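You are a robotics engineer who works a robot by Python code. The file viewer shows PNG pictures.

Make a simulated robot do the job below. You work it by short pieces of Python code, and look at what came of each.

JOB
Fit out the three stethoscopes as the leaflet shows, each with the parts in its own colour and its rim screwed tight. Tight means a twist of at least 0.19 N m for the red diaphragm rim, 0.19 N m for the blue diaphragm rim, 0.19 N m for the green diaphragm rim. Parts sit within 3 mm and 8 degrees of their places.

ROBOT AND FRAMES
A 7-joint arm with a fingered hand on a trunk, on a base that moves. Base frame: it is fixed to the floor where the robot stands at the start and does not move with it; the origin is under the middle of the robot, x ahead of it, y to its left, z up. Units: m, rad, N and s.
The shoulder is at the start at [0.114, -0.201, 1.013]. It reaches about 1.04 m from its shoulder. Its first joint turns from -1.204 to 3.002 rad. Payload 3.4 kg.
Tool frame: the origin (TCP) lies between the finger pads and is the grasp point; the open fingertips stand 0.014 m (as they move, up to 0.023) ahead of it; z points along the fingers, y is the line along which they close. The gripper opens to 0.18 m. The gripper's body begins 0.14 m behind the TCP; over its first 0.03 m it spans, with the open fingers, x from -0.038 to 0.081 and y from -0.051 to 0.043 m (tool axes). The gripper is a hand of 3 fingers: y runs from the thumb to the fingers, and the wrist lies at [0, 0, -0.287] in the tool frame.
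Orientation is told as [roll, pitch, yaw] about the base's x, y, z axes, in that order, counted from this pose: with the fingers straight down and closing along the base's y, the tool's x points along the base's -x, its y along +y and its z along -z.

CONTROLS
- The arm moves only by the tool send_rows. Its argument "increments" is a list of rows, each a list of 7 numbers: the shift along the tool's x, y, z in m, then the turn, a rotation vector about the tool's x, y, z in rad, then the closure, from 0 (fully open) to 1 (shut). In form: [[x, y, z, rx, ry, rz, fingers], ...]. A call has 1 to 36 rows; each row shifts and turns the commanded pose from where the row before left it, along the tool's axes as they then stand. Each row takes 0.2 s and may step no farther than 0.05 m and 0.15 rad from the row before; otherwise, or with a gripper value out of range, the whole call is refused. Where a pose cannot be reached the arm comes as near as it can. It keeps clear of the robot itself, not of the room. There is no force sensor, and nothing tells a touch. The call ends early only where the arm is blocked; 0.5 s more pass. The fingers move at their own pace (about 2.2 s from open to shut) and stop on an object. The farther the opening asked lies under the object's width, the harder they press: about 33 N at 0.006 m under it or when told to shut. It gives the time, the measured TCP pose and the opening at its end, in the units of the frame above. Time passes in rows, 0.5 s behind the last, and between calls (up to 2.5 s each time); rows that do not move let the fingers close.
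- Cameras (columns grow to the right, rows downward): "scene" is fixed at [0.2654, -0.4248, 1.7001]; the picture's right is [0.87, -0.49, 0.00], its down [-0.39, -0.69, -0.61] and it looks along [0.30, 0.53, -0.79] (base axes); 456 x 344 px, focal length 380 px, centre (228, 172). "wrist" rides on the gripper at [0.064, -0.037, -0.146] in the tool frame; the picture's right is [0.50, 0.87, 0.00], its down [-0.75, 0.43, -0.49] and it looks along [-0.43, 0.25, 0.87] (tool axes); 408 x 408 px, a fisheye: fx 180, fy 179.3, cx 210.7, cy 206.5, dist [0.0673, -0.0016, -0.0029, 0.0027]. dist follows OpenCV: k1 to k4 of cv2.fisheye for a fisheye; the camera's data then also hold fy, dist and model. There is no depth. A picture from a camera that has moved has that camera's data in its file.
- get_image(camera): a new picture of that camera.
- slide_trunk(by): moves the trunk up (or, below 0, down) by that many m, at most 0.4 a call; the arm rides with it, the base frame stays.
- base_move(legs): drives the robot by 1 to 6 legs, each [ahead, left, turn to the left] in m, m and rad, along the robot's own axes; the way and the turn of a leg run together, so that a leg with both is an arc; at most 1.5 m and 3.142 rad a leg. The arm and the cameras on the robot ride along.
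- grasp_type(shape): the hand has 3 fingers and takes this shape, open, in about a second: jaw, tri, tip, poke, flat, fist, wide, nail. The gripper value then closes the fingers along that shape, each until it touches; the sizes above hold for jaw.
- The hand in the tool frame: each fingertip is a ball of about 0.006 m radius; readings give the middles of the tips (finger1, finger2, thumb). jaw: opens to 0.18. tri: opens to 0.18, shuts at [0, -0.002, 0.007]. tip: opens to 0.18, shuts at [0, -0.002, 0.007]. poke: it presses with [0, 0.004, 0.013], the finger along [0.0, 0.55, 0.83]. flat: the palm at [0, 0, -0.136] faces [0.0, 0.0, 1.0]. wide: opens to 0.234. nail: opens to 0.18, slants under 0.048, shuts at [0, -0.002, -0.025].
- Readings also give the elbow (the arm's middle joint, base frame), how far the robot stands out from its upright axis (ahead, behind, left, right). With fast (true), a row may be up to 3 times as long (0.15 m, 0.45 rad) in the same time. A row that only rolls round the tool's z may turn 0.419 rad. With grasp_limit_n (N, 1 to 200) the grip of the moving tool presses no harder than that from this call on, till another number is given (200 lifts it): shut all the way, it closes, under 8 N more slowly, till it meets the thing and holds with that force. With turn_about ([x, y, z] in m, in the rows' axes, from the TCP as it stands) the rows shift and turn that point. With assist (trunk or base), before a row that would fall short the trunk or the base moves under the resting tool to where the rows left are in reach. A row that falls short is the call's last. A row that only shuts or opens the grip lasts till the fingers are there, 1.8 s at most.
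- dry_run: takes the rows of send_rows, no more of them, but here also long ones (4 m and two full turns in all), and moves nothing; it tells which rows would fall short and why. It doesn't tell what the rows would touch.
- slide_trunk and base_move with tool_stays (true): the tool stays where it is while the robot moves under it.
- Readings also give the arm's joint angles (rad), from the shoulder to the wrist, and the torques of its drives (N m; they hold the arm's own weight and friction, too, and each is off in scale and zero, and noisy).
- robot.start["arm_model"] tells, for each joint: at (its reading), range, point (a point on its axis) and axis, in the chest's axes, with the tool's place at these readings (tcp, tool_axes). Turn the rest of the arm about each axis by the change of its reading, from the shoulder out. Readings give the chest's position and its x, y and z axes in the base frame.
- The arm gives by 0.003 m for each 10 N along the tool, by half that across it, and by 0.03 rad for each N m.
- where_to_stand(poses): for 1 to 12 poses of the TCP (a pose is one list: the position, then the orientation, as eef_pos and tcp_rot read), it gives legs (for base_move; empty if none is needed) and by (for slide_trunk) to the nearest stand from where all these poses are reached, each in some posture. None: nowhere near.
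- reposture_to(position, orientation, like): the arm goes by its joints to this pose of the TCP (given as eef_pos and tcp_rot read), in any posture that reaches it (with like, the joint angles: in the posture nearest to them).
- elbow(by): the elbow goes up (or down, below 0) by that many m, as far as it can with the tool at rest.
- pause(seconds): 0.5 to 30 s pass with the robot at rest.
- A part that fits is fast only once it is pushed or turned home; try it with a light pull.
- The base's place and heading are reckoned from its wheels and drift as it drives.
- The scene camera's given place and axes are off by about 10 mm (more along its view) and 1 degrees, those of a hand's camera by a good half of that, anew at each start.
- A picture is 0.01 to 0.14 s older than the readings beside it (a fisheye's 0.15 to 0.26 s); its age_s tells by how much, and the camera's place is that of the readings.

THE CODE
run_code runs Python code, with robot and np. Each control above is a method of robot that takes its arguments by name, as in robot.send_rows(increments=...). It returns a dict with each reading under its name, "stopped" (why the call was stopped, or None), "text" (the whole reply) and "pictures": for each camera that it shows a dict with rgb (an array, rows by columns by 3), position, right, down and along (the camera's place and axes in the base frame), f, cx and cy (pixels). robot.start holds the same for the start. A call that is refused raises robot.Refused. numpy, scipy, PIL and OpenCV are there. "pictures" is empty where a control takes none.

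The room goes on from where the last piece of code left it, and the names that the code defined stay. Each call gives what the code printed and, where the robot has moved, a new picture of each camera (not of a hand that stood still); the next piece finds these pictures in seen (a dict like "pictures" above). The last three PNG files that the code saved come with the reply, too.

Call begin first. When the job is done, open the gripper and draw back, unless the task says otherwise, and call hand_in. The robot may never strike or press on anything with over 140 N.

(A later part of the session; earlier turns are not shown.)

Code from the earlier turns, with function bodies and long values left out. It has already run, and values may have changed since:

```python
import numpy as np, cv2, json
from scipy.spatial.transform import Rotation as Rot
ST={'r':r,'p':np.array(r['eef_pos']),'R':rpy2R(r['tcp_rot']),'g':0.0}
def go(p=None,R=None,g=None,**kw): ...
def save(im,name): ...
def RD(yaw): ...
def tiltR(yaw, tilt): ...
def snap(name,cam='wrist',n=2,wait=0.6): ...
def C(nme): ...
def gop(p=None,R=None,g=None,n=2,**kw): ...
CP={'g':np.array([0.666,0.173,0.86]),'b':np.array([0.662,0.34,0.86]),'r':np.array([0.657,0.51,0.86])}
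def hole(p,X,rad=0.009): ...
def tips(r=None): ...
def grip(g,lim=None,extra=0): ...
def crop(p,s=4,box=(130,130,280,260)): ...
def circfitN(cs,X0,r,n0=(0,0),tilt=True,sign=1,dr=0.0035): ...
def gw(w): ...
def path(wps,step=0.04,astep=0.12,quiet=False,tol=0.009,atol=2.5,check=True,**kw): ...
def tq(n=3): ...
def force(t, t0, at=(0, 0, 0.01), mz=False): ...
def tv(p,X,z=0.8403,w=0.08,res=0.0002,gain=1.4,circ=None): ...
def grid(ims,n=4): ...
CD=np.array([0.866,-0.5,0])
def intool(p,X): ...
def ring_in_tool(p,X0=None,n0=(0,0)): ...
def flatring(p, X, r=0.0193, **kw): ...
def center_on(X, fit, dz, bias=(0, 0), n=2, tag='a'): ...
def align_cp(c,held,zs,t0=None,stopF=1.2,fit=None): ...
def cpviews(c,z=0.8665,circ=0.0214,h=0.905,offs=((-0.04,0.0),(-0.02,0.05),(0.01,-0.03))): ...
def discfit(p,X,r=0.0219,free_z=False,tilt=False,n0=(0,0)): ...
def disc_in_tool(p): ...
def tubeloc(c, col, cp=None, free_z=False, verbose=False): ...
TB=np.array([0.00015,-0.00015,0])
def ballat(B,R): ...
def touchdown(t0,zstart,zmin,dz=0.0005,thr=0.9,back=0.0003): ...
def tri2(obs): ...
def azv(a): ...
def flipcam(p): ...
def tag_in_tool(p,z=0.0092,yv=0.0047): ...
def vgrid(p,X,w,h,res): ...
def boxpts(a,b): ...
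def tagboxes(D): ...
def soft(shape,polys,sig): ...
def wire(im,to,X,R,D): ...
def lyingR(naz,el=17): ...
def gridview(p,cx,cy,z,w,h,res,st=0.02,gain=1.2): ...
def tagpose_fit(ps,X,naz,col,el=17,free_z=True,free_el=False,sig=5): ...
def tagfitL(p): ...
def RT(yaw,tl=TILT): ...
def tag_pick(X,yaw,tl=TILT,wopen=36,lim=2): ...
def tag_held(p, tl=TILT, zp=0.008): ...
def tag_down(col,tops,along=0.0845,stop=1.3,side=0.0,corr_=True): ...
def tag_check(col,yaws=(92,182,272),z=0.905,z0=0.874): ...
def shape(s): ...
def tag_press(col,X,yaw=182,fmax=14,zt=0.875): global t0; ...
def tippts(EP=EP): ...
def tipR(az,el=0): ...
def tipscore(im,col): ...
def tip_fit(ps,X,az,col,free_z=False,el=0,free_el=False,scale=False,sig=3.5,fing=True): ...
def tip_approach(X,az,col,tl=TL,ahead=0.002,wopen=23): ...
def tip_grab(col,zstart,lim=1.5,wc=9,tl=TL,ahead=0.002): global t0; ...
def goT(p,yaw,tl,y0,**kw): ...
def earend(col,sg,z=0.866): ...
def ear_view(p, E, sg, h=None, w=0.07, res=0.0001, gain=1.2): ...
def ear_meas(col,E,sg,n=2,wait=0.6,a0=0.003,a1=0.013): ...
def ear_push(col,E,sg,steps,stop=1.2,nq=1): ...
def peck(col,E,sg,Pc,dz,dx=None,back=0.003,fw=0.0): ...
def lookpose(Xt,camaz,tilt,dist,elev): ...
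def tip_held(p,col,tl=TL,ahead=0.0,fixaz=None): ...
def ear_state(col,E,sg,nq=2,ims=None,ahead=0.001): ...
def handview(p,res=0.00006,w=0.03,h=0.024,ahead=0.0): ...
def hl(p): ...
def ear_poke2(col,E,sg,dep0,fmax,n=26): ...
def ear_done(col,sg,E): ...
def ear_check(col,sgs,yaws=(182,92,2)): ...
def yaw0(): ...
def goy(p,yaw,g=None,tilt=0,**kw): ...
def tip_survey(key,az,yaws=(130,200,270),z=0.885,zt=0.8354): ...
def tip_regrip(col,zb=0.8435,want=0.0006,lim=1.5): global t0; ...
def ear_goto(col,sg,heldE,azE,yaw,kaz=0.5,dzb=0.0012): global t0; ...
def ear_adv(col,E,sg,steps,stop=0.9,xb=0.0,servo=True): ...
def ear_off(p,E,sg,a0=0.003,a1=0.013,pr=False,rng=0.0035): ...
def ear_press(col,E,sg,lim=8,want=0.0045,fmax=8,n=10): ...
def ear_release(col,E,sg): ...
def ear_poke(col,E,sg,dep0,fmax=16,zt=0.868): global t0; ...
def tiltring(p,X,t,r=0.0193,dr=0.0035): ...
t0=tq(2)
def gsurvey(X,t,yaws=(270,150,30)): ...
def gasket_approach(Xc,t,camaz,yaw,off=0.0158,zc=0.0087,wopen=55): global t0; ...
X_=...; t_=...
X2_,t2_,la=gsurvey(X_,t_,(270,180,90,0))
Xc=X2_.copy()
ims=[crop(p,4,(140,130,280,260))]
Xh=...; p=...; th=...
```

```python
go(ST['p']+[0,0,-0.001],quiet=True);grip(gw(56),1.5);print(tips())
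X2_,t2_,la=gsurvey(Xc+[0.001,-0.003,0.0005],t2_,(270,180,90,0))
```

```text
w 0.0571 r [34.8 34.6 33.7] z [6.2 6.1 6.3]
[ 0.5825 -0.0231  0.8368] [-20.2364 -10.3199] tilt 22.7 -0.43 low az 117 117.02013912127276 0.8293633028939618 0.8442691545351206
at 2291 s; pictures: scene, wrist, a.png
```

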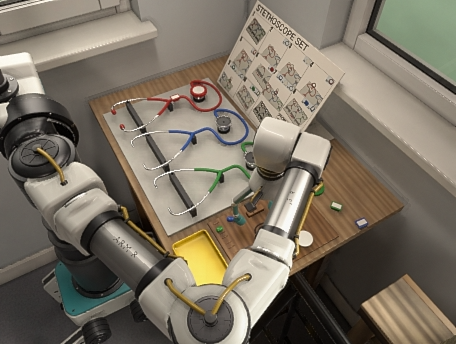

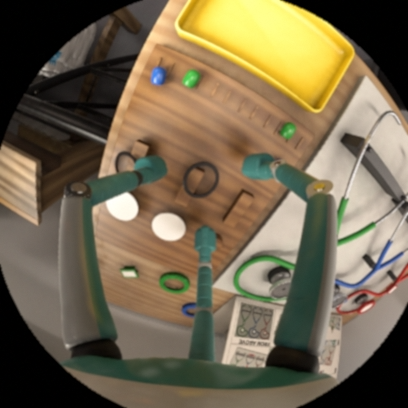

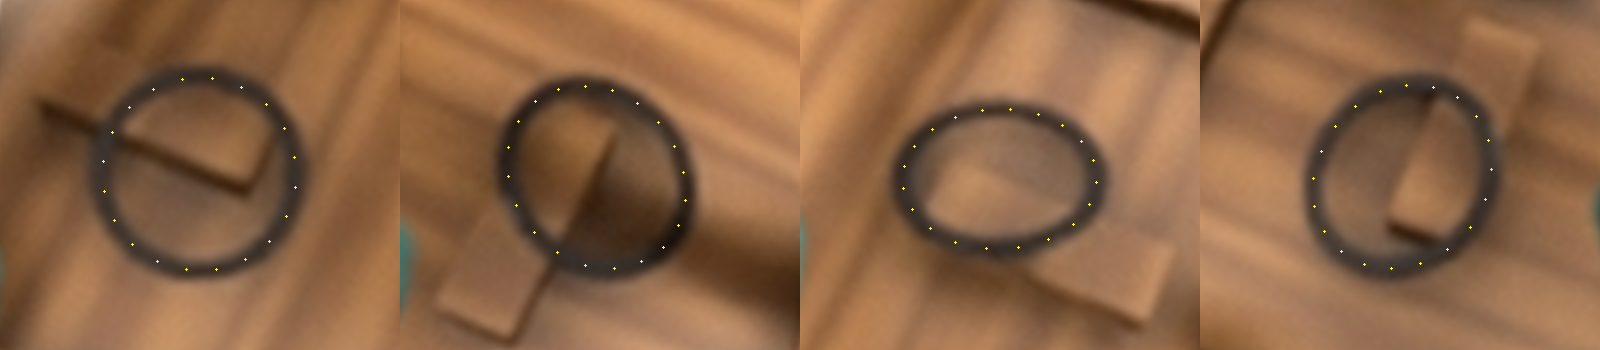

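```python
def gasket_upright(Xc,t,camaz,yaw,tl=4,off=0.0143,lift=0.0015,wopen=54):
    global t0
    R=tiltR(camaz+150,tl);P=Xc-R@(CD*off+np.array([0,0,0.0077]));o=P-Xc;grip(gw(wopen),3)
    goy(P+[0,0,0.04],yaw,quiet=True);go(P+[0,0,0.03],R,quiet=True,astep=0.1)
    gop(P+[0,0,0.014]);t0=tq(2)
    for h in (0.014,0.007,0.003,0.001):
        go([*ST['p'][:2],P[2]+h],quiet=True,step=0.003);F=force(tq(1),t0);p=C(snap('a',wait=0));X=tiltring(p,Xc,t);d=X+o-p['P']
        print(h,np.round(d*1000,1),'F',np.round(F,1))
        if F[2]>1.0: return p
        go(ST['p']+np.r_[0.7*d[:2],0],quiet=True)
    zc=touchdown(t0,P[2]+0.0005,P[2]-0.004,dz=0.0004,thr=0.7,back=lift)
    for i in range(2):
        p=C(snap('a'));X=tiltring(p,Xc,t);print('ring in tool',intool(p,X),tips(),p['P']);d=X+o-p['P']
        if np.abs(d[:2]).max()<0.0006: break
        if i==0: go(ST['p']+np.r_[0.7*d[:2],0],quiet=True)
    return p
Xc=X2_.copy()
p=gasket_upright(Xc,t2_,la,la+150)
save(crop(p,5,(140,130,280,260)),'a.png')
```

```text
gop [ 0.5887 -0.0353  0.8595] [array([-0.4,  0.4,  2.1]), array([ 1. , -0.5, -0.6])] [0.41 0.14 0.24] q [ 1.59  1.3  -1.52  1.99 -1.68  1.58 -2.4 ]
0.014 [  0.    0.2 -14.2] F [ 0.1 -0.   0. ]
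0.007 [-1.1  0.6 -7. ] F [ 0.1  0.  -0.1]
0.003 [ 0.8 -0.4 -2.9] F [ 0.1  0.1 -0.2]
0.001 [ 0.1  0.1 -0.6] F [ 0.   0.1 -0.2]
  touch at cmd z 0.8450 F [-0.1  0.2  1.9]
ring in tool [14.5 -0.7  8.3] w 0.0551 r [33.9 34.  34.7] z [6.6 7.2 7.1] [ 0.5895 -0.0353  0.8462]
ring in tool [15.  -0.5  7.9] w 0.0551 r [33.9 34.  34.7] z [6.6 7.2 7.1] [ 0.589  -0.0354  0.8458]
at 2320 s; pictures: scene, wrist, a.png
```

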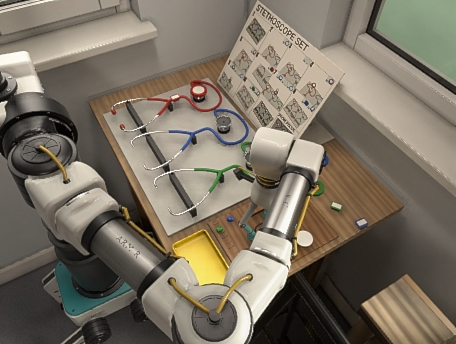

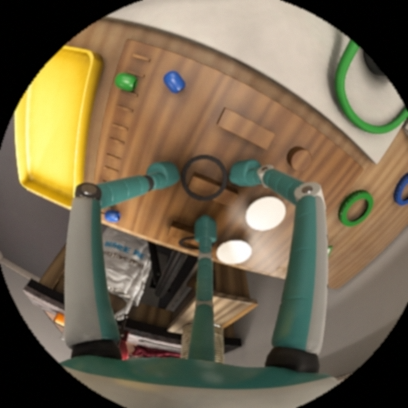

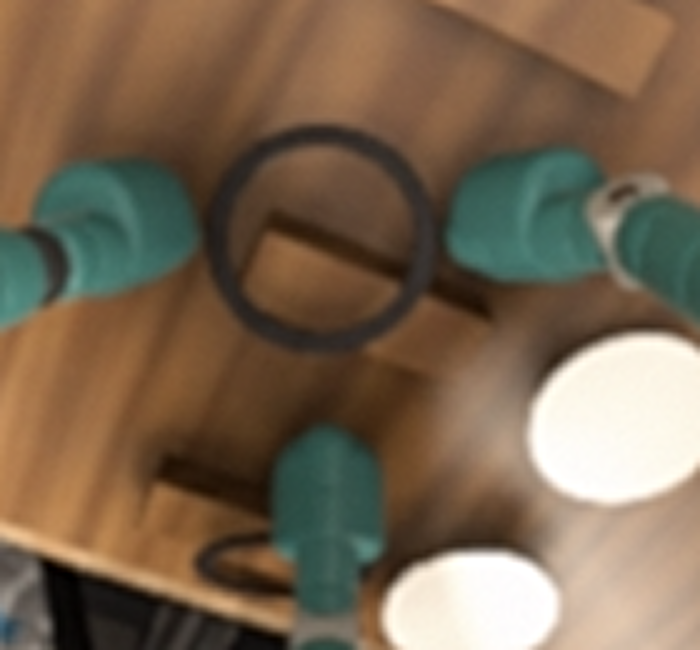

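```python
go(ST['p']+[0,0,-0.0005]+ST['R']@CD*0.0003,quiet=True)
p=C(snap('a'));n0=Rot.from_matrix(np.eye(3)).as_rotvec()
def ringw(p,X,t):
    X_,t_,f_,pp=circfitN([p],X,0.0193,t);print('  ring',X_,np.round(np.degrees(t_),1),round(float(f_),2),'in tool',intool(p,X_));return X_,t_
Xw,tw=ringw(p,Xc,t2_)
grip(gw(45),1.5);print(tips(),np.round(force(tq(1),t0),1))
p=C(snap('a'));Xw,tw=ringw(p,Xw,tw);ims=[crop(p,4,(140,130,280,260))]
if ST['r']['gripper_width']>0.046:
  for i in range(2):
    go(ST['p']+[0,0,0.002],quiet=True,step=0.001);print(tips(),np.round(force(tq(1),t0),1))
    p=C(snap('a',wait=0));Xw,tw=ringw(p,Xw+[0,0,0.001],tw);ims.append(crop(p,4,(140,130,280,260)))
save(np.hstack(ims),'a.png')
```

```text
ring [ 0.5817 -0.022   0.8391] [-20.9 -10.8] -0.41 in tool [14.5  0.2  5.5]
w 0.0473 r [30.5 27.2 31.1] z [6.2 7.1 6.4] [ 0.   0.1 -0.1]
  ring [ 0.5817 -0.0221  0.8403] [-36.8 -11.7] -0.43 in tool [14.3  0.2  4.3]
w 0.0478 r [30.5 27.2 31.1] z [6.2 7.1 6.4] [0.1 0.2 0.1]
  ring [ 0.5818 -0.0223  0.8422] [-35.4  -7.7] -0.39 in tool [14.   0.2  4.6]
w 0.0482 r [30.1 27.2 31.1] z [6.8 7.1 6.4] [0.1 0.1 0.3]
  ring [ 0.5827 -0.0222  0.8447] [-32.8  -4.7] -0.39 in tool [14.1  0.2  4.3]
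at 2326 s; pictures: scene, wrist, a.png
```

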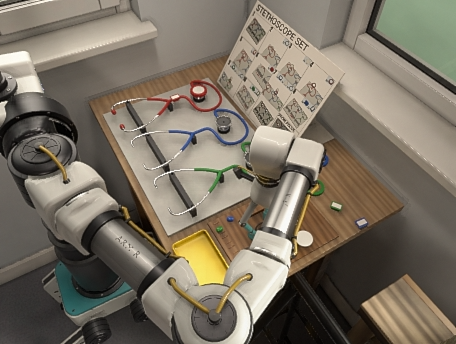

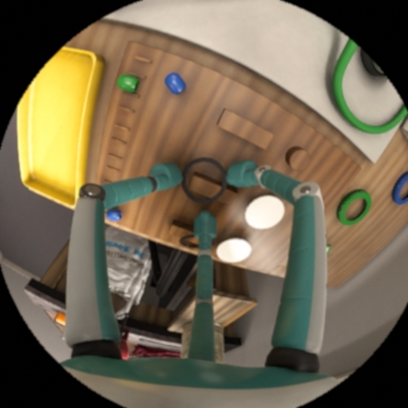

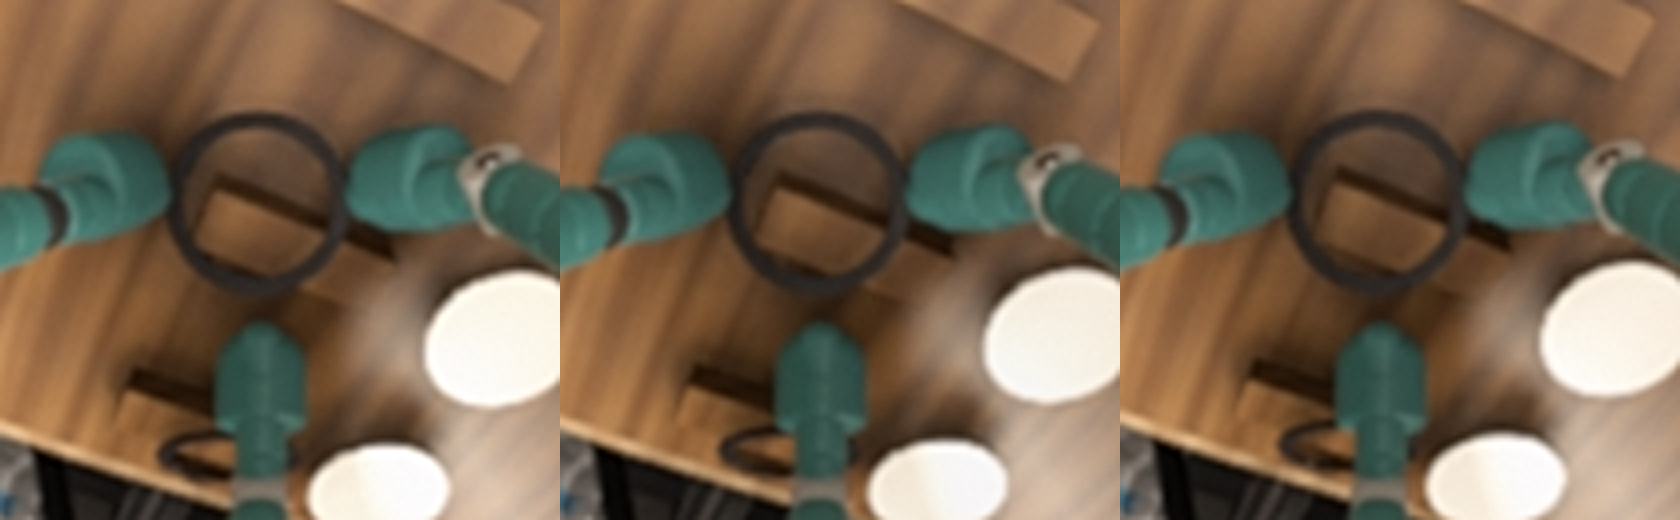

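```python
hG=CD*0.0145+np.array([0,0,0.0072])
go([*ST['p'][:2],0.864],quiet=True,step=0.004);print(tips())
R=tiltR(150,4);PED=np.array([0.5955,0.0370,0.8400]);P=PED-R@hG
y0=yaw0();path([(ST['p']+(np.r_[P[:2],0.864]-ST['p'])*(i+1)/3,tiltR(y0+(150-y0)*(i+1)/3,4),ST['g']) for i in range(3)],step=0.008,astep=0.1,quiet=True);print(tips())
gop(np.r_[P[:2],0.862],R)
p=C(snap('a'));Xw,tw=ringw(p,p['P']+p['R']@hG,np.radians([0,28]))
im=gridview(p,0.596,0.034,0.8385,0.09,0.09,0.00015,st=0.01);save(np.hstack([im,cv2.resize(crop(p,4,(140,130,280,260)),(646,600))]),'a.png')
```

```text
w 0.0478 r [30.5 27.2 31.1] z [6.5 7.1 6.4]
w 0.0476 r [30.3 27.2 31.1] z [6.4 7.1 6.4]
gop [0.5815 0.037  0.862 ] [array([ 0.1,  0.2, -1. ]), array([ 0.1,  0.3, -1.4])] [ 0.01 -0.35 -0.16] q [ 1.61  1.16 -1.54  1.96 -1.56  1.6  -0.24]
  ring [0.5952 0.0366 0.8571] [-10.3  23.3] -0.51 in tool [13.6 -0.9  4.1]
at 2335 s; pictures: scene, wrist, a.png
```

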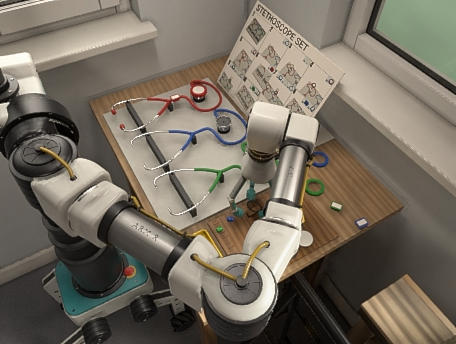

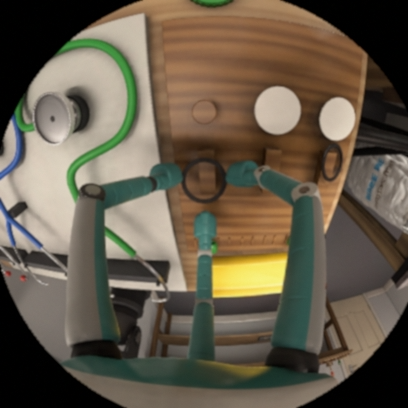

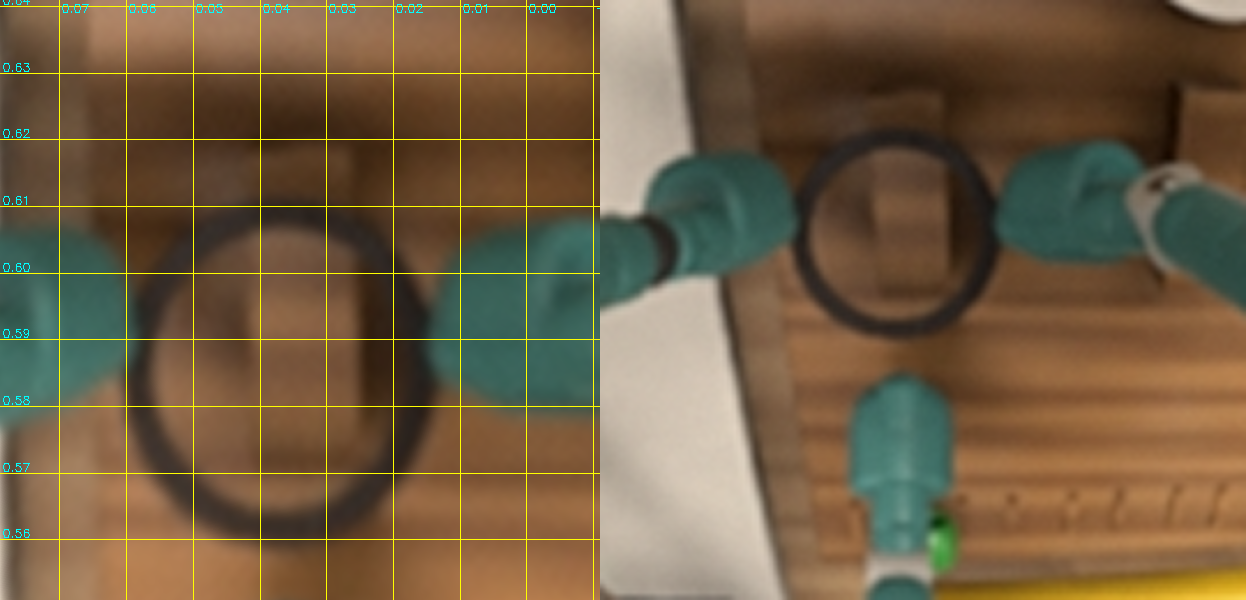

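```python
go(ST['p']+[-0.0008,0,0],quiet=True);t0=tq(2);ims=[]
for z in (0.857,0.854,0.852,0.8505,0.849,0.848,0.847):
    go([*ST['p'][:2],z],quiet=True,step=0.0015);F=force(tq(1),t0);p=C(snap('a',wait=0));print(z,p['P'],np.round(F,1),'w %.1f'%(1000*ST['r']['gripper_width']));Xw,tw=ringw(p,p['P']+p['R']@hG,tw*0.7);ims.append(crop(p,3,(140,130,280,260)))
    if F[2]>0.7 or (abs(np.degrees(tw[1]))<5 and z<0.85): break
save(grid(ims,4),'a.png')
```

```text
0.857 [0.5809 0.0362 0.8569] [ 0.   0.1 -0. ] w 47.6
  ring [0.5943 0.037  0.8521] [-11.1  23.1] -0.49 in tool [13.7 -0.9  4. ]
0.854 [0.581  0.0367 0.8536] [ 0.2 -0.1  0.5] w 47.6
  ring [0.5934 0.0374 0.8452] [-3.2  9.3] -0.41 in tool [12.9 -0.7  7.6]
0.852 [0.5807 0.0362 0.8509] [ 0.1 -0.   0.2] w 43.6
  ring [0.5914 0.0404 0.8403] [-23.8   2.5] -0.41 in tool [11.3 -4.2  9.8]
0.8505 [0.5808 0.0363 0.851 ] [ 0.   0.1 -0. ] w 43.6
  ring [0.5915 0.0405 0.8404] [-23.8   2.5] -0.41 in tool [11.3 -4.2  9.8]
0.849 [0.5819 0.036  0.8489] [ 0.  -0.1 -0.1] w 43.6
  ring [0.5931 0.0396 0.8434] [-27.6  -0.9] -0.43 in tool [11.5 -3.6  4.8]
at 2343 s; pictures: scene, wrist, a.png
```

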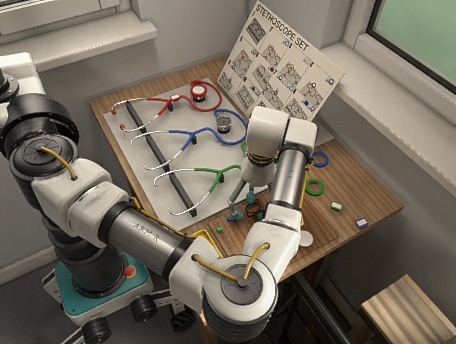

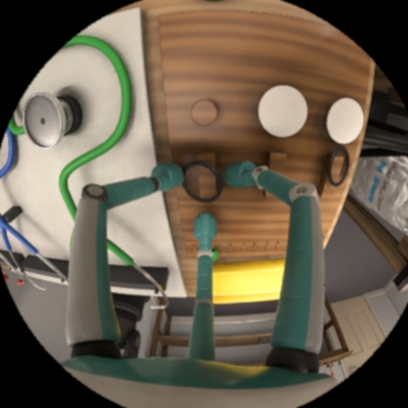

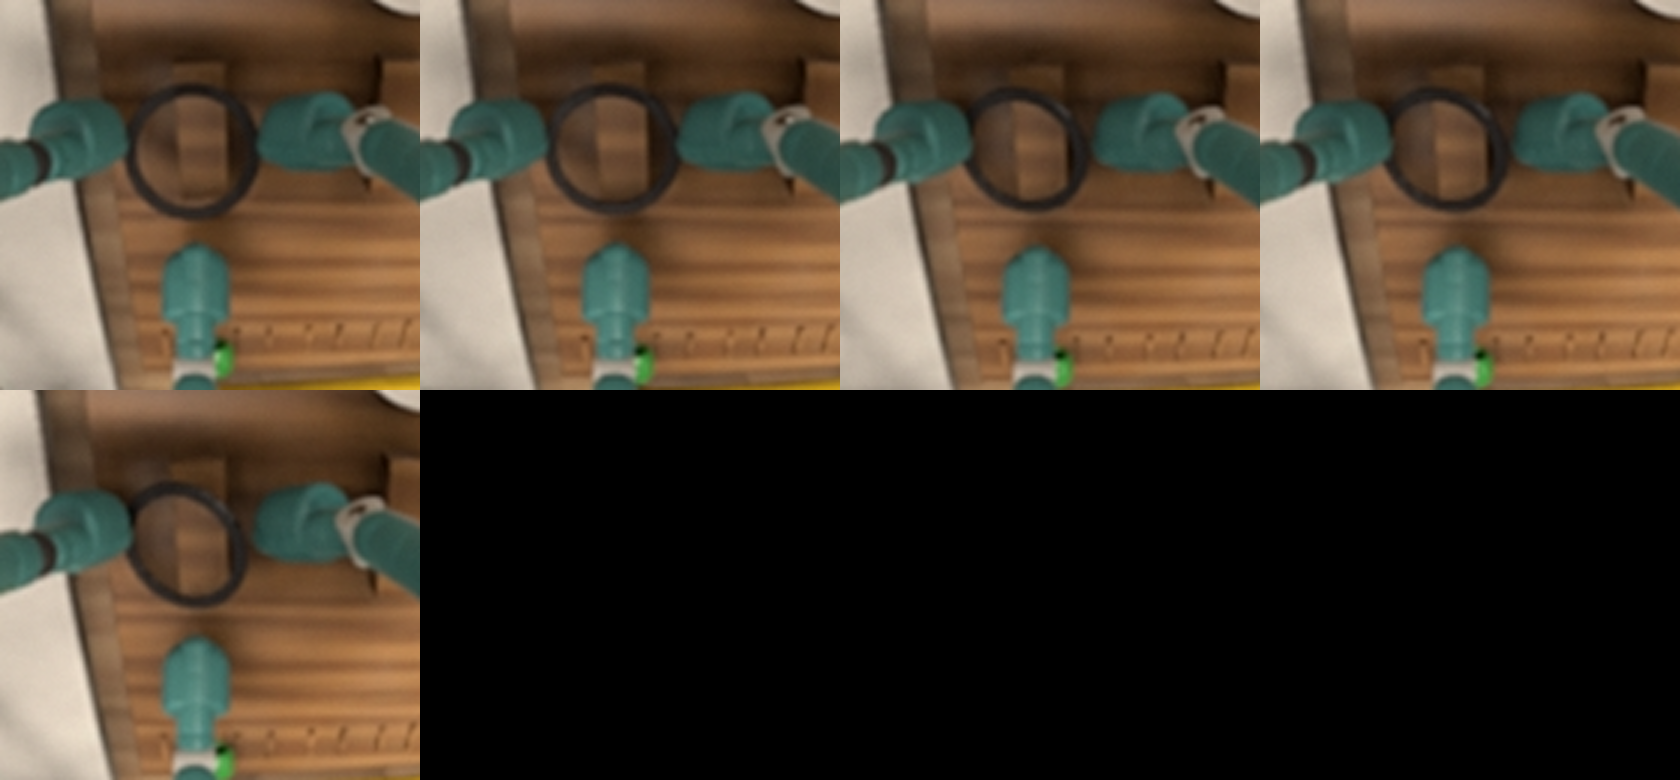

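```python
go(ST['p']+[0,0,0.006],quiet=True,step=0.001);p=C(snap('a'));im0=crop(p,4,(140,130,280,260))
go(ST['p']+[0,0,0.006],quiet=True,step=0.002);p=C(snap('a'));save(np.hstack([im0,crop(p,4,(140,130,280,260))]),'b.png')
Xw,tw=ringw(p,np.array([0.593,0.039,0.84]),(0,0))
X2_,t2_,la=gsurvey(Xw,tw,(150,240,60,-10))
```

```text
ring [0.5894 0.041  0.8361] [-5.7  9.4] -0.43 in tool [11.4 -4.  25. ]
[0.5918 0.04   0.8402] [-0.7088  0.3247] tilt 0.8 -0.41 low az 66 65.38682884346409 0.8399833844460644 0.8405085921763519
at 2365 s; pictures: scene, wrist, b.png, a.png
```

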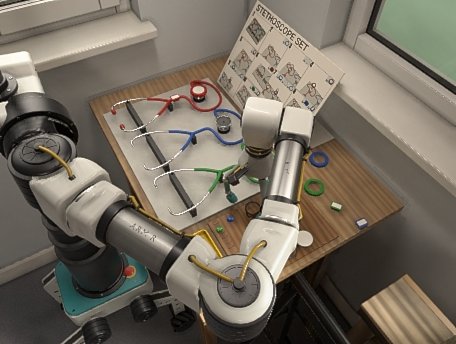

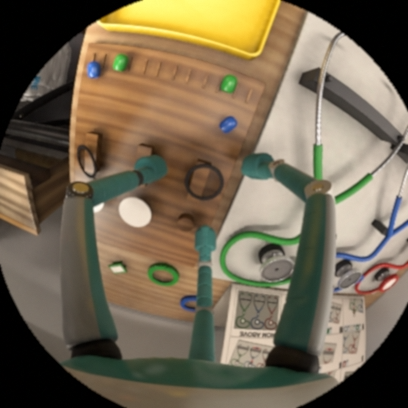

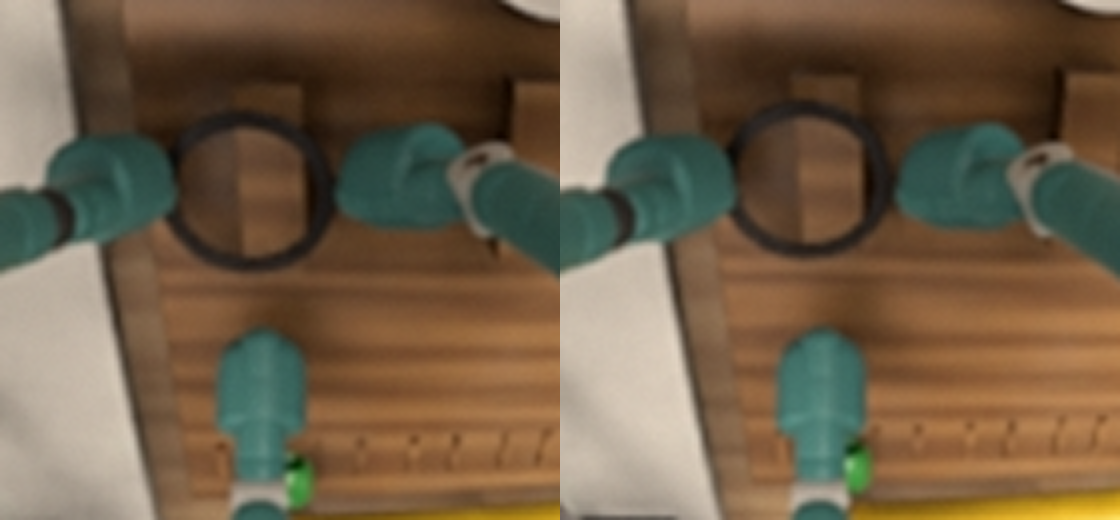

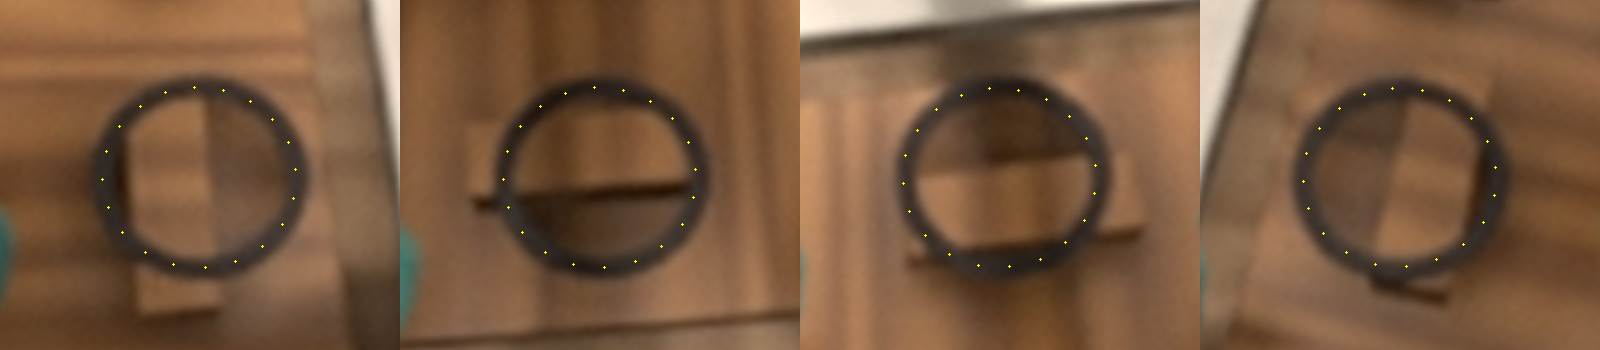

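```python
Xg=X2_.copy();grip(gw(49),1)
goy(Xg+[0,0,0.03],120,quiet=True)
p=center_on(Xg,lambda p:flatring(p,Xg),0.0088)
p=C(snap('a'));print('ring in tool',intool(p,flatring(p,Xg)));ring_in_tool(p,np.array([0,0,0.009]));ims=[crop(p,4,(140,130,280,260))]
grip(gw(40.5),1);print(tips())
p=C(snap('a'));Xh,th=ring_in_tool(p,np.array([0,0,0.009]));ims.append(crop(p,4,(140,130,280,260)))
if abs(Xh[2]-0.009)<0.004:
    go(ST['p']+[0,0,0.003],quiet=True,step=0.001);print(tips())
    p=C(snap('a'));Xh,th=ring_in_tool(p,np.array([0,0,0.009]));ims.append(crop(p,4,(140,130,280,260)))
save(np.hstack(ims),'a.png')
```

```text
gop [0.5918 0.04   0.861 ] [array([-0.6, -1. ,  1.6]), array([ 0.7,  1.2, -0.3])] [0.   0.06 0.13] q [ 1.58  1.16 -1.5   1.99 -1.62  1.57  0.3 ]
  rel TCP mm [ -0.9  -0.7 -20.6] z err -0.2
  rel TCP mm [ -0.1   0.  -12.6] z err -0.2
  rel TCP mm [ 1.  -0.3 -7.9] z err -0.9
ring in tool [ 0.  -0.9  7.9]
  in tool: cam-dir 0.7 side -1.0 z 6.3 tilt [-3.6 -1.2] -0.43
w 0.0404 r [27.6 27.9 26. ] z [7.1 7.  6.5]
  in tool: cam-dir 0.4 side -0.1 z 6.5 tilt [-3.9 -0.6] -0.42
w 0.0406 r [27.3 27.9 26.7] z [8.  7.  7.1]
  in tool: cam-dir 0.0 side 0.1 z 7.6 tilt [-1.4 -0.5] -0.4
at 2382 s; pictures: scene, wrist, a.png
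```

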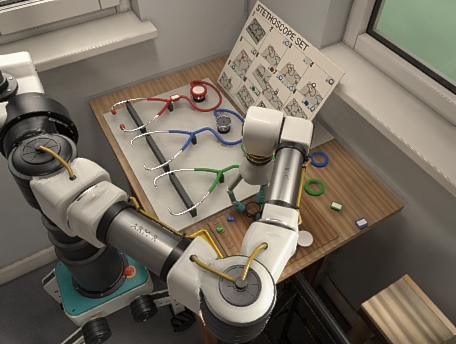

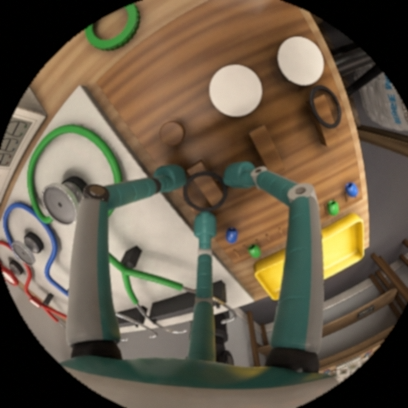

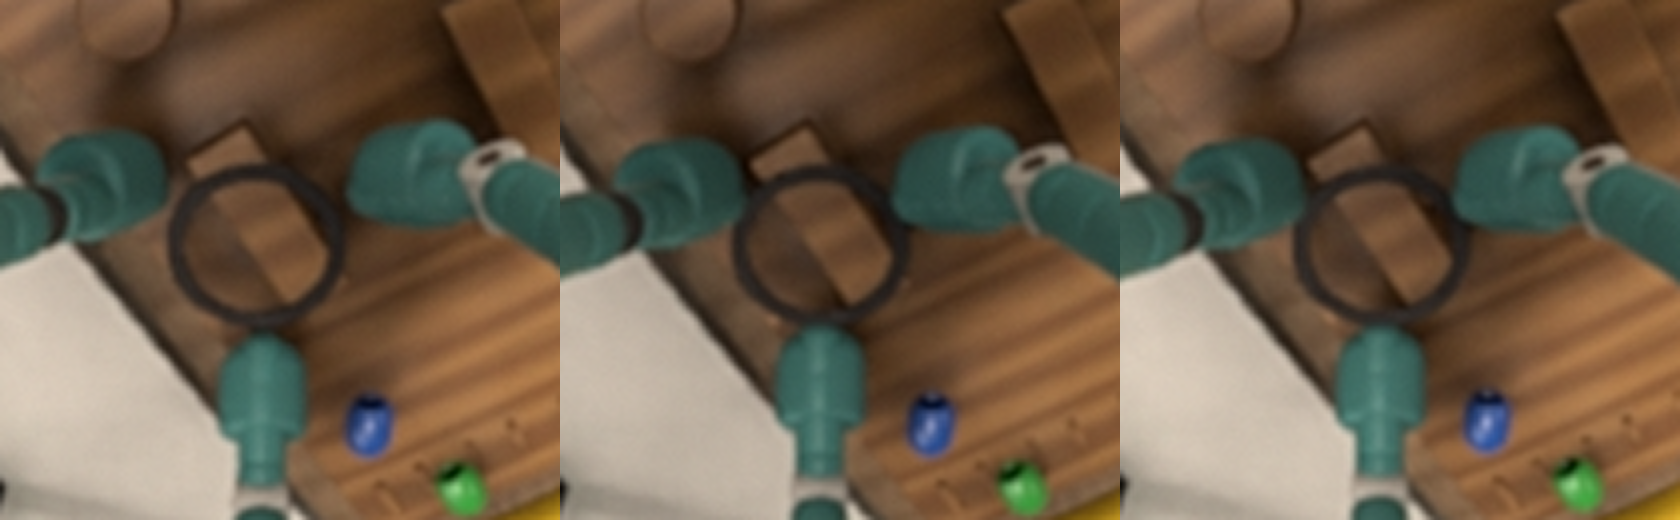

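```python
ims=[]
for i in range(2):
    go(ST['p']+[0,0,0.002],quiet=True,step=0.001);print(tips())
    p=C(snap('a',n=3));print(p['P']);Xh,th=ring_in_tool(p,np.array([0,0,0.009]));ims.append(crop(p,4,(140,130,280,260)))
    if Xh[2]>0.0092: break
save(np.hstack(ims),'a.png')
```

```text
w 0.0410 r [26.7 28.7 27.3] z [7.9 6.7 7. ]
[0.5915 0.0397 0.8539]
  in tool: cam-dir 0.4 side 0.0 z 7.0 tilt [-2.2 -1. ] -0.39
w 0.0415 r [26.7 26.7 27.1] z [7.9 7.8 7.5]
[0.5923 0.0397 0.8549]
  in tool: cam-dir 0.4 side -0.1 z 6.9 tilt [-1.1 -0.4] -0.42
at 2385 s; pictures: scene, wrist, a.png
```

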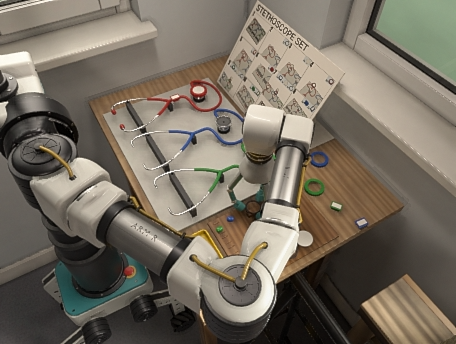

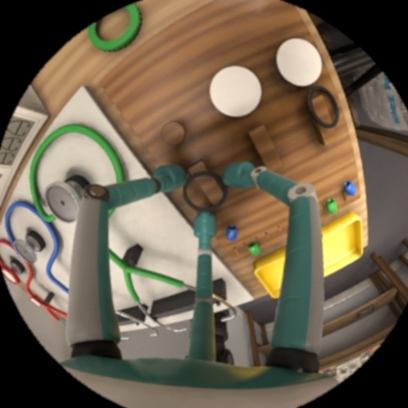

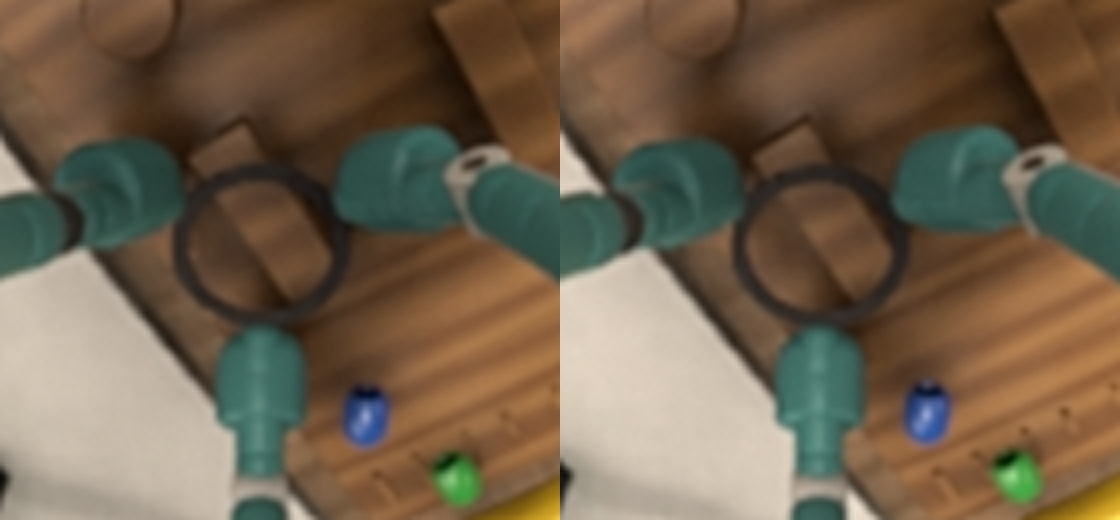

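```python
robot.pause(seconds=12);p=C(snap('a',n=3));Xh2,th2=ring_in_tool(p,np.array([0,0,0.008]));print(tips())
if abs(Xh2[2]-Xh[2])<0.001 and ST['r']['gripper_width']>0.0395:
    go([*ST['p'][:2],0.90],quiet=True,step=0.008)
    go([*CP['b'][:2],0.90],quiet=True,step=0.014);print(tips())
    gop([*CP['b'][:2],0.893],RD(120),step=0.005)
    p=C(snap('a',n=3));Xh,th=ring_in_tool(p,np.array([0,0,0.008]));print(hole(p,CP['b']),tubeloc(p,'b',verbose=True)-TB,CP['b'])
save(crop(p,5,(140,130,280,260)),'a.png')
```

```text
in tool: cam-dir 0.4 side 0.0 z 6.7 tilt [-1.3  0.3] -0.42
w 0.0413 r [27.3 28.  25.4] z [6.3 8.  7. ]
w 0.0419 r [27.3 28.1 25.4] z [7.3 6.9 7. ]
gop [0.6632 0.34   0.893 ] [array([-0.2,  1.9, -0.6]), array([-1. , -0.4, -1. ])] [-0.03  0.05  0.1 ] q [ 1.67  0.35 -1.52  1.56 -1.58  1.62  0.68]
  in tool: cam-dir -0.9 side 0.1 z 8.4 tilt [-1.2  0.8] -0.62
   tubeloc n 56 rms 0.25
[0.663  0.3403 0.8651] [0.663  0.3404 0.8651] [0.6632 0.34   0.8651]
at 2408 s; pictures: scene, wrist, a.png
```

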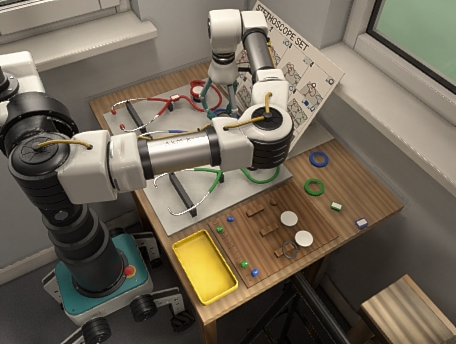

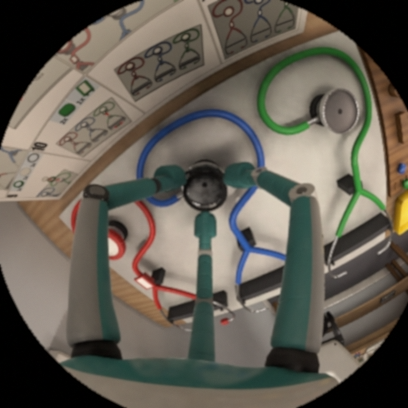

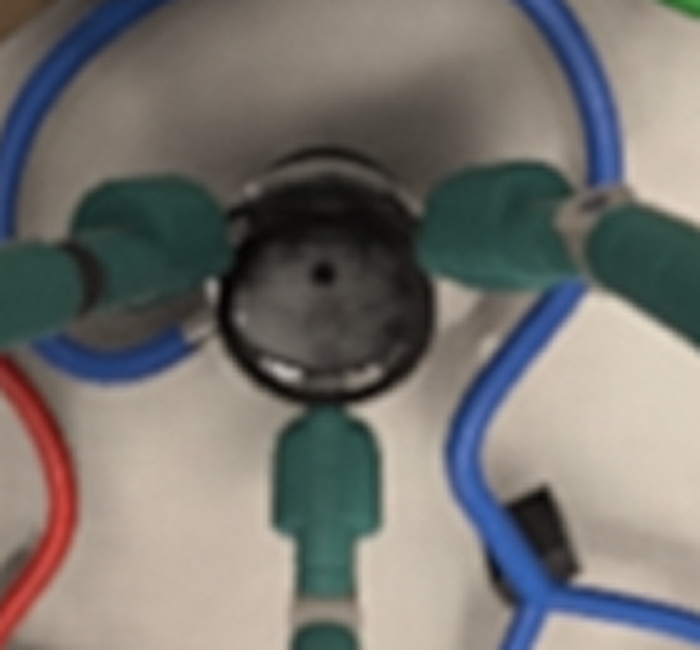

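```python
heldG=np.array([0.0001,0.0,0.008]);t0=tq(3)
p,hit=align_cp('b',heldG,[0.888,0.885,0.8835,0.8825,0.8818,0.881,0.8803],t0=t0,stopF=0.8)
p=C(snap('a',n=2));H=hole(p,CP['b']);d=H-(p['P']+p['R']@heldG);print(hit,np.round(d*1000,1),tips());im0=crop(p,5,(140,130,280,260))
save(im0,'a.png')
```

```text
z 0.8880 meas 0.8894 off mm [-0.7  2. ] F [-0.  -0.  -0.2]
  z 0.8850 meas 0.8866 off mm [ 0.7 -0.1] F [-0.   0.  -0.3]
  z 0.8835 meas 0.8840 off mm [ 0.1 -0.1] F [ 0.1  0.  -0.2]
  z 0.8825 meas 0.8833 off mm [-0.1  0.5] F [0.1 0.1 0.1]
  z 0.8818 meas 0.8819 off mm [ 0.8 -0.3] F [ 0.  0. -0.]
  z 0.8810 meas 0.8817 off mm [-0.  -0.1] F [ 0.  -0.   0.4]
  z 0.8803 meas 0.8813 off mm [ 0.1 -0.5] F [ 0.3 -0.1  0.2]
False [-0.2  0.1 -8.1] w 0.0419 r [27.3 28.1 25.4] z [7.3 6.9 7. ]
at 2421 s; pictures: scene, wrist, a.png
```

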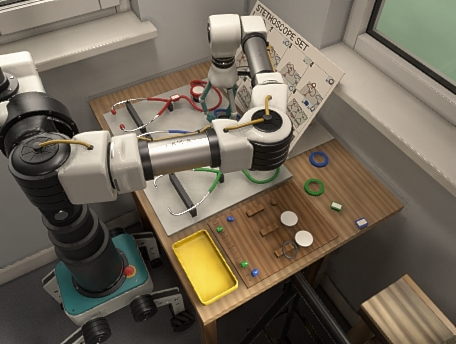

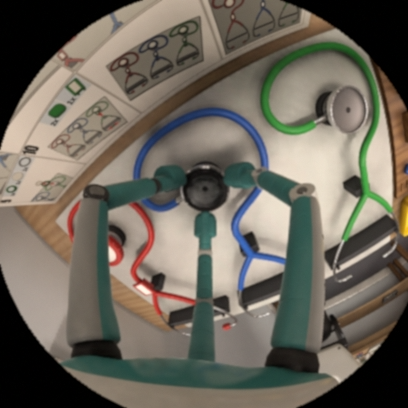

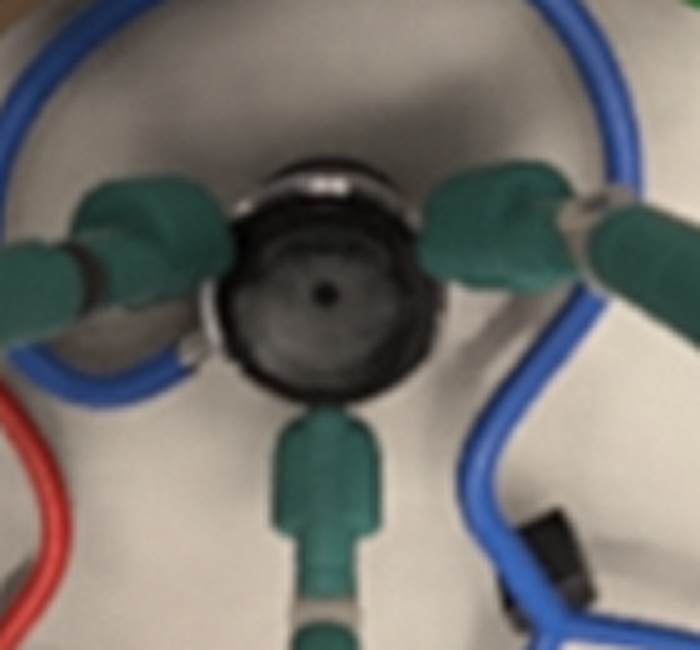

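```python
grip(gw(54));print(tips())
out,cs=cpviews('b')
print(circfitN(cs,CP['b']+[0,0,0.0015],0.0193)[:3])
save(np.hstack([np.clip(o*1.3,0,255) for o in out]),'a.png')
```

```text
w 0.0535 r [33.3 32.6 33.1] z [6.8 7.5 7.8]
(array([0.6642, 0.3398, 0.8703]), array([0.0464, 0.0402]), np.float32(-0.5620432))
at 2429 s; pictures: scene, wrist, a.png
```

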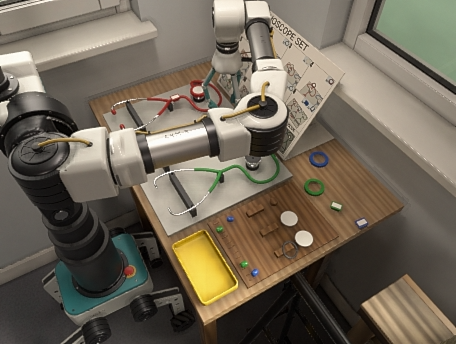

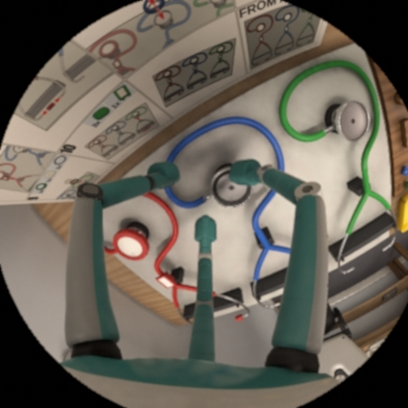

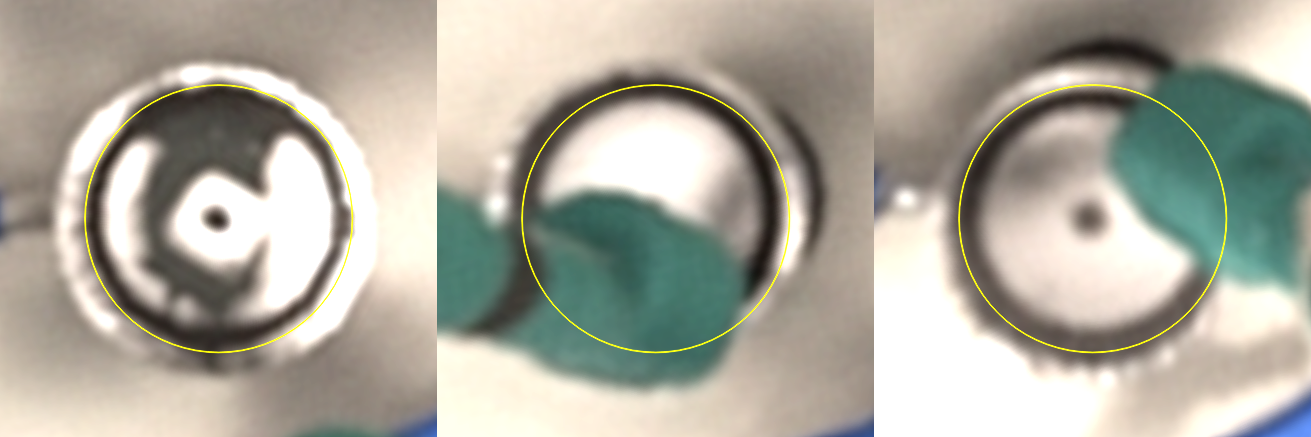

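```python
def cp_round(c,z=0.8665,circ=0.0214,yaws=(210,120,30,300),h=0.90,gain=1.5):
    grip(gw(90),3);cs=[]
    for yaw in yaws:
        goy([*CP[c][:2],h],yaw,quiet=True);cs.append(C(snap('cr%d'%yaw,wait=0.8)))
    out=[]
    for p in cs:
        sh=tubeloc(p,c)-TB;out.append(tv(p,sh,z=z,w=0.066,res=0.00016,gain=gain,circ=(sh,circ)))
    save(np.hstack(out),'a.png');return cs
cs=cp_round('b',circ=0.0172,yaws=(210,120,30))
print(circfitN(cs,CP['b']+[0,0,0.0015],0.0193)[:3])
```

```text
(array([0.664 , 0.3403, 0.8661]), array([0.0013, 0.0477]), np.float32(-0.64807916))
at 2442 s; pictures: scene, wrist, a.png
```

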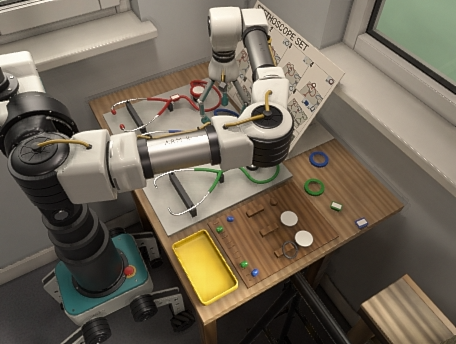

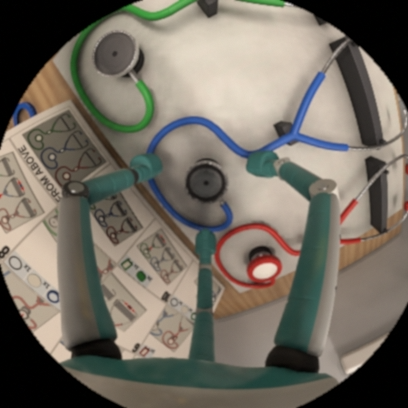

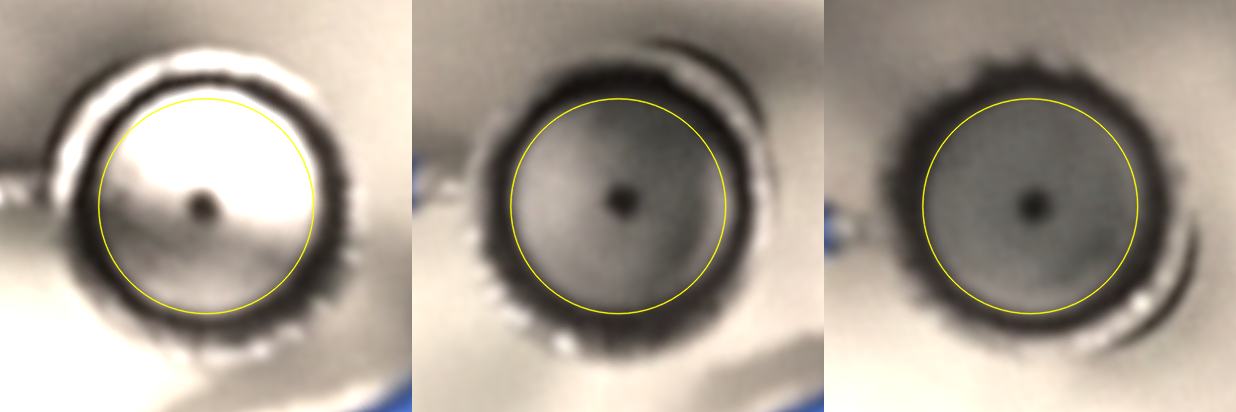

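```python
go([*ST['p'][:2],0.92],quiet=True)
def disc_survey(X,yaws):
    obs=[];grip(gw(80),1)
    for yaw in yaws:
        goy([X[0],X[1],0.89],yaw,quiet=True);p=C(snap('ds%d'%yaw,wait=0.8));X1=discfit(p,X,0.0221);obs.append((p,X1));print(X1)
    return tri2(obs)
goy([0.6587,-0.097,0.92],30,quiet=True)
D3=disc_survey(np.array([0.6587,-0.097,0.841]),(0,210,98));print(D3)
D3[2]=0.5*(D3[2]+0.8408)
def disc_pick(D,yaw,dz=0.009):
    grip(gw(51.5),1);goy(D+[0,0,0.035],yaw,quiet=True)
    p=center_on(D,lambda p:discfit(p,D,0.0221),dz)
    p=C(snap('a'));print('disc in tool',intool(p,discfit(p,D,0.0221)));disc_in_tool(p);ims=[crop(p,4,(140,130,280,260))]
    grip(gw(42),1);print(tips());p=C(snap('a'));Xh,th=disc_in_tool(p);ims.append(crop(p,4,(140,130,280,260)))
    for i in range(2):
        go(ST['p']+[0,0,0.003],quiet=True,step=0.001);print(tips());p=C(snap('a'));Xh,th=disc_in_tool(p)
        if Xh[2]>0.0125: break
    ims.append(crop(p,4,(140,130,280,260)));save(np.hstack(ims),'a.png');return Xh
Xh=disc_pick(D3,98)
```

```text
[ 0.6581 -0.0962  0.841 ]
[ 0.6587 -0.0954  0.841 ]
[ 0.6589 -0.096   0.841 ]
[ 0.6586 -0.0958  0.8397]
gop [ 0.6586 -0.0958  0.8613] [array([-1.5, -0.9,  0.3]), array([ 0.6, -0.6,  0.5])] [-0.45 -0.15 -0.29] q [ 1.54  1.25 -1.46  1.64 -1.61  1.57  0.24]
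  rel TCP mm [ -0.9  -0.4 -20.7] z err -0.3
  rel TCP mm [ -0.4  -0.1 -13.5] z err 0.5
  rel TCP mm [ 0.3 -0.  -8.3] z err -0.7
disc in tool [ 0.3 -0.3  8.3]
  disc in tool: cam-dir 0.2 side -0.3 z 8.4 tilt [ 0.3 -1.2] -83.7
w 0.0421 r [28.4 27.  26.7] z [6.8 7.5 6.8]
  disc in tool: cam-dir -0.3 side 0.1 z 9.2 tilt [-0.7 -1.7] -84.2
w 0.0416 r [28.4 27.  26.7] z [6.8 7.5 6.8]
  disc in tool: cam-dir -0.2 side 0.1 z 9.6 tilt [ 0.3 -2.1] -75.4
w 0.0419 r [28.4 27.  26.7] z [6.8 7.5 6.8]
  disc in tool: cam-dir -0.2 side 0.1 z 9.6 tilt [ 0.4 -2.1] -75.5
at 2476 s; pictures: scene, wrist, a.png
```

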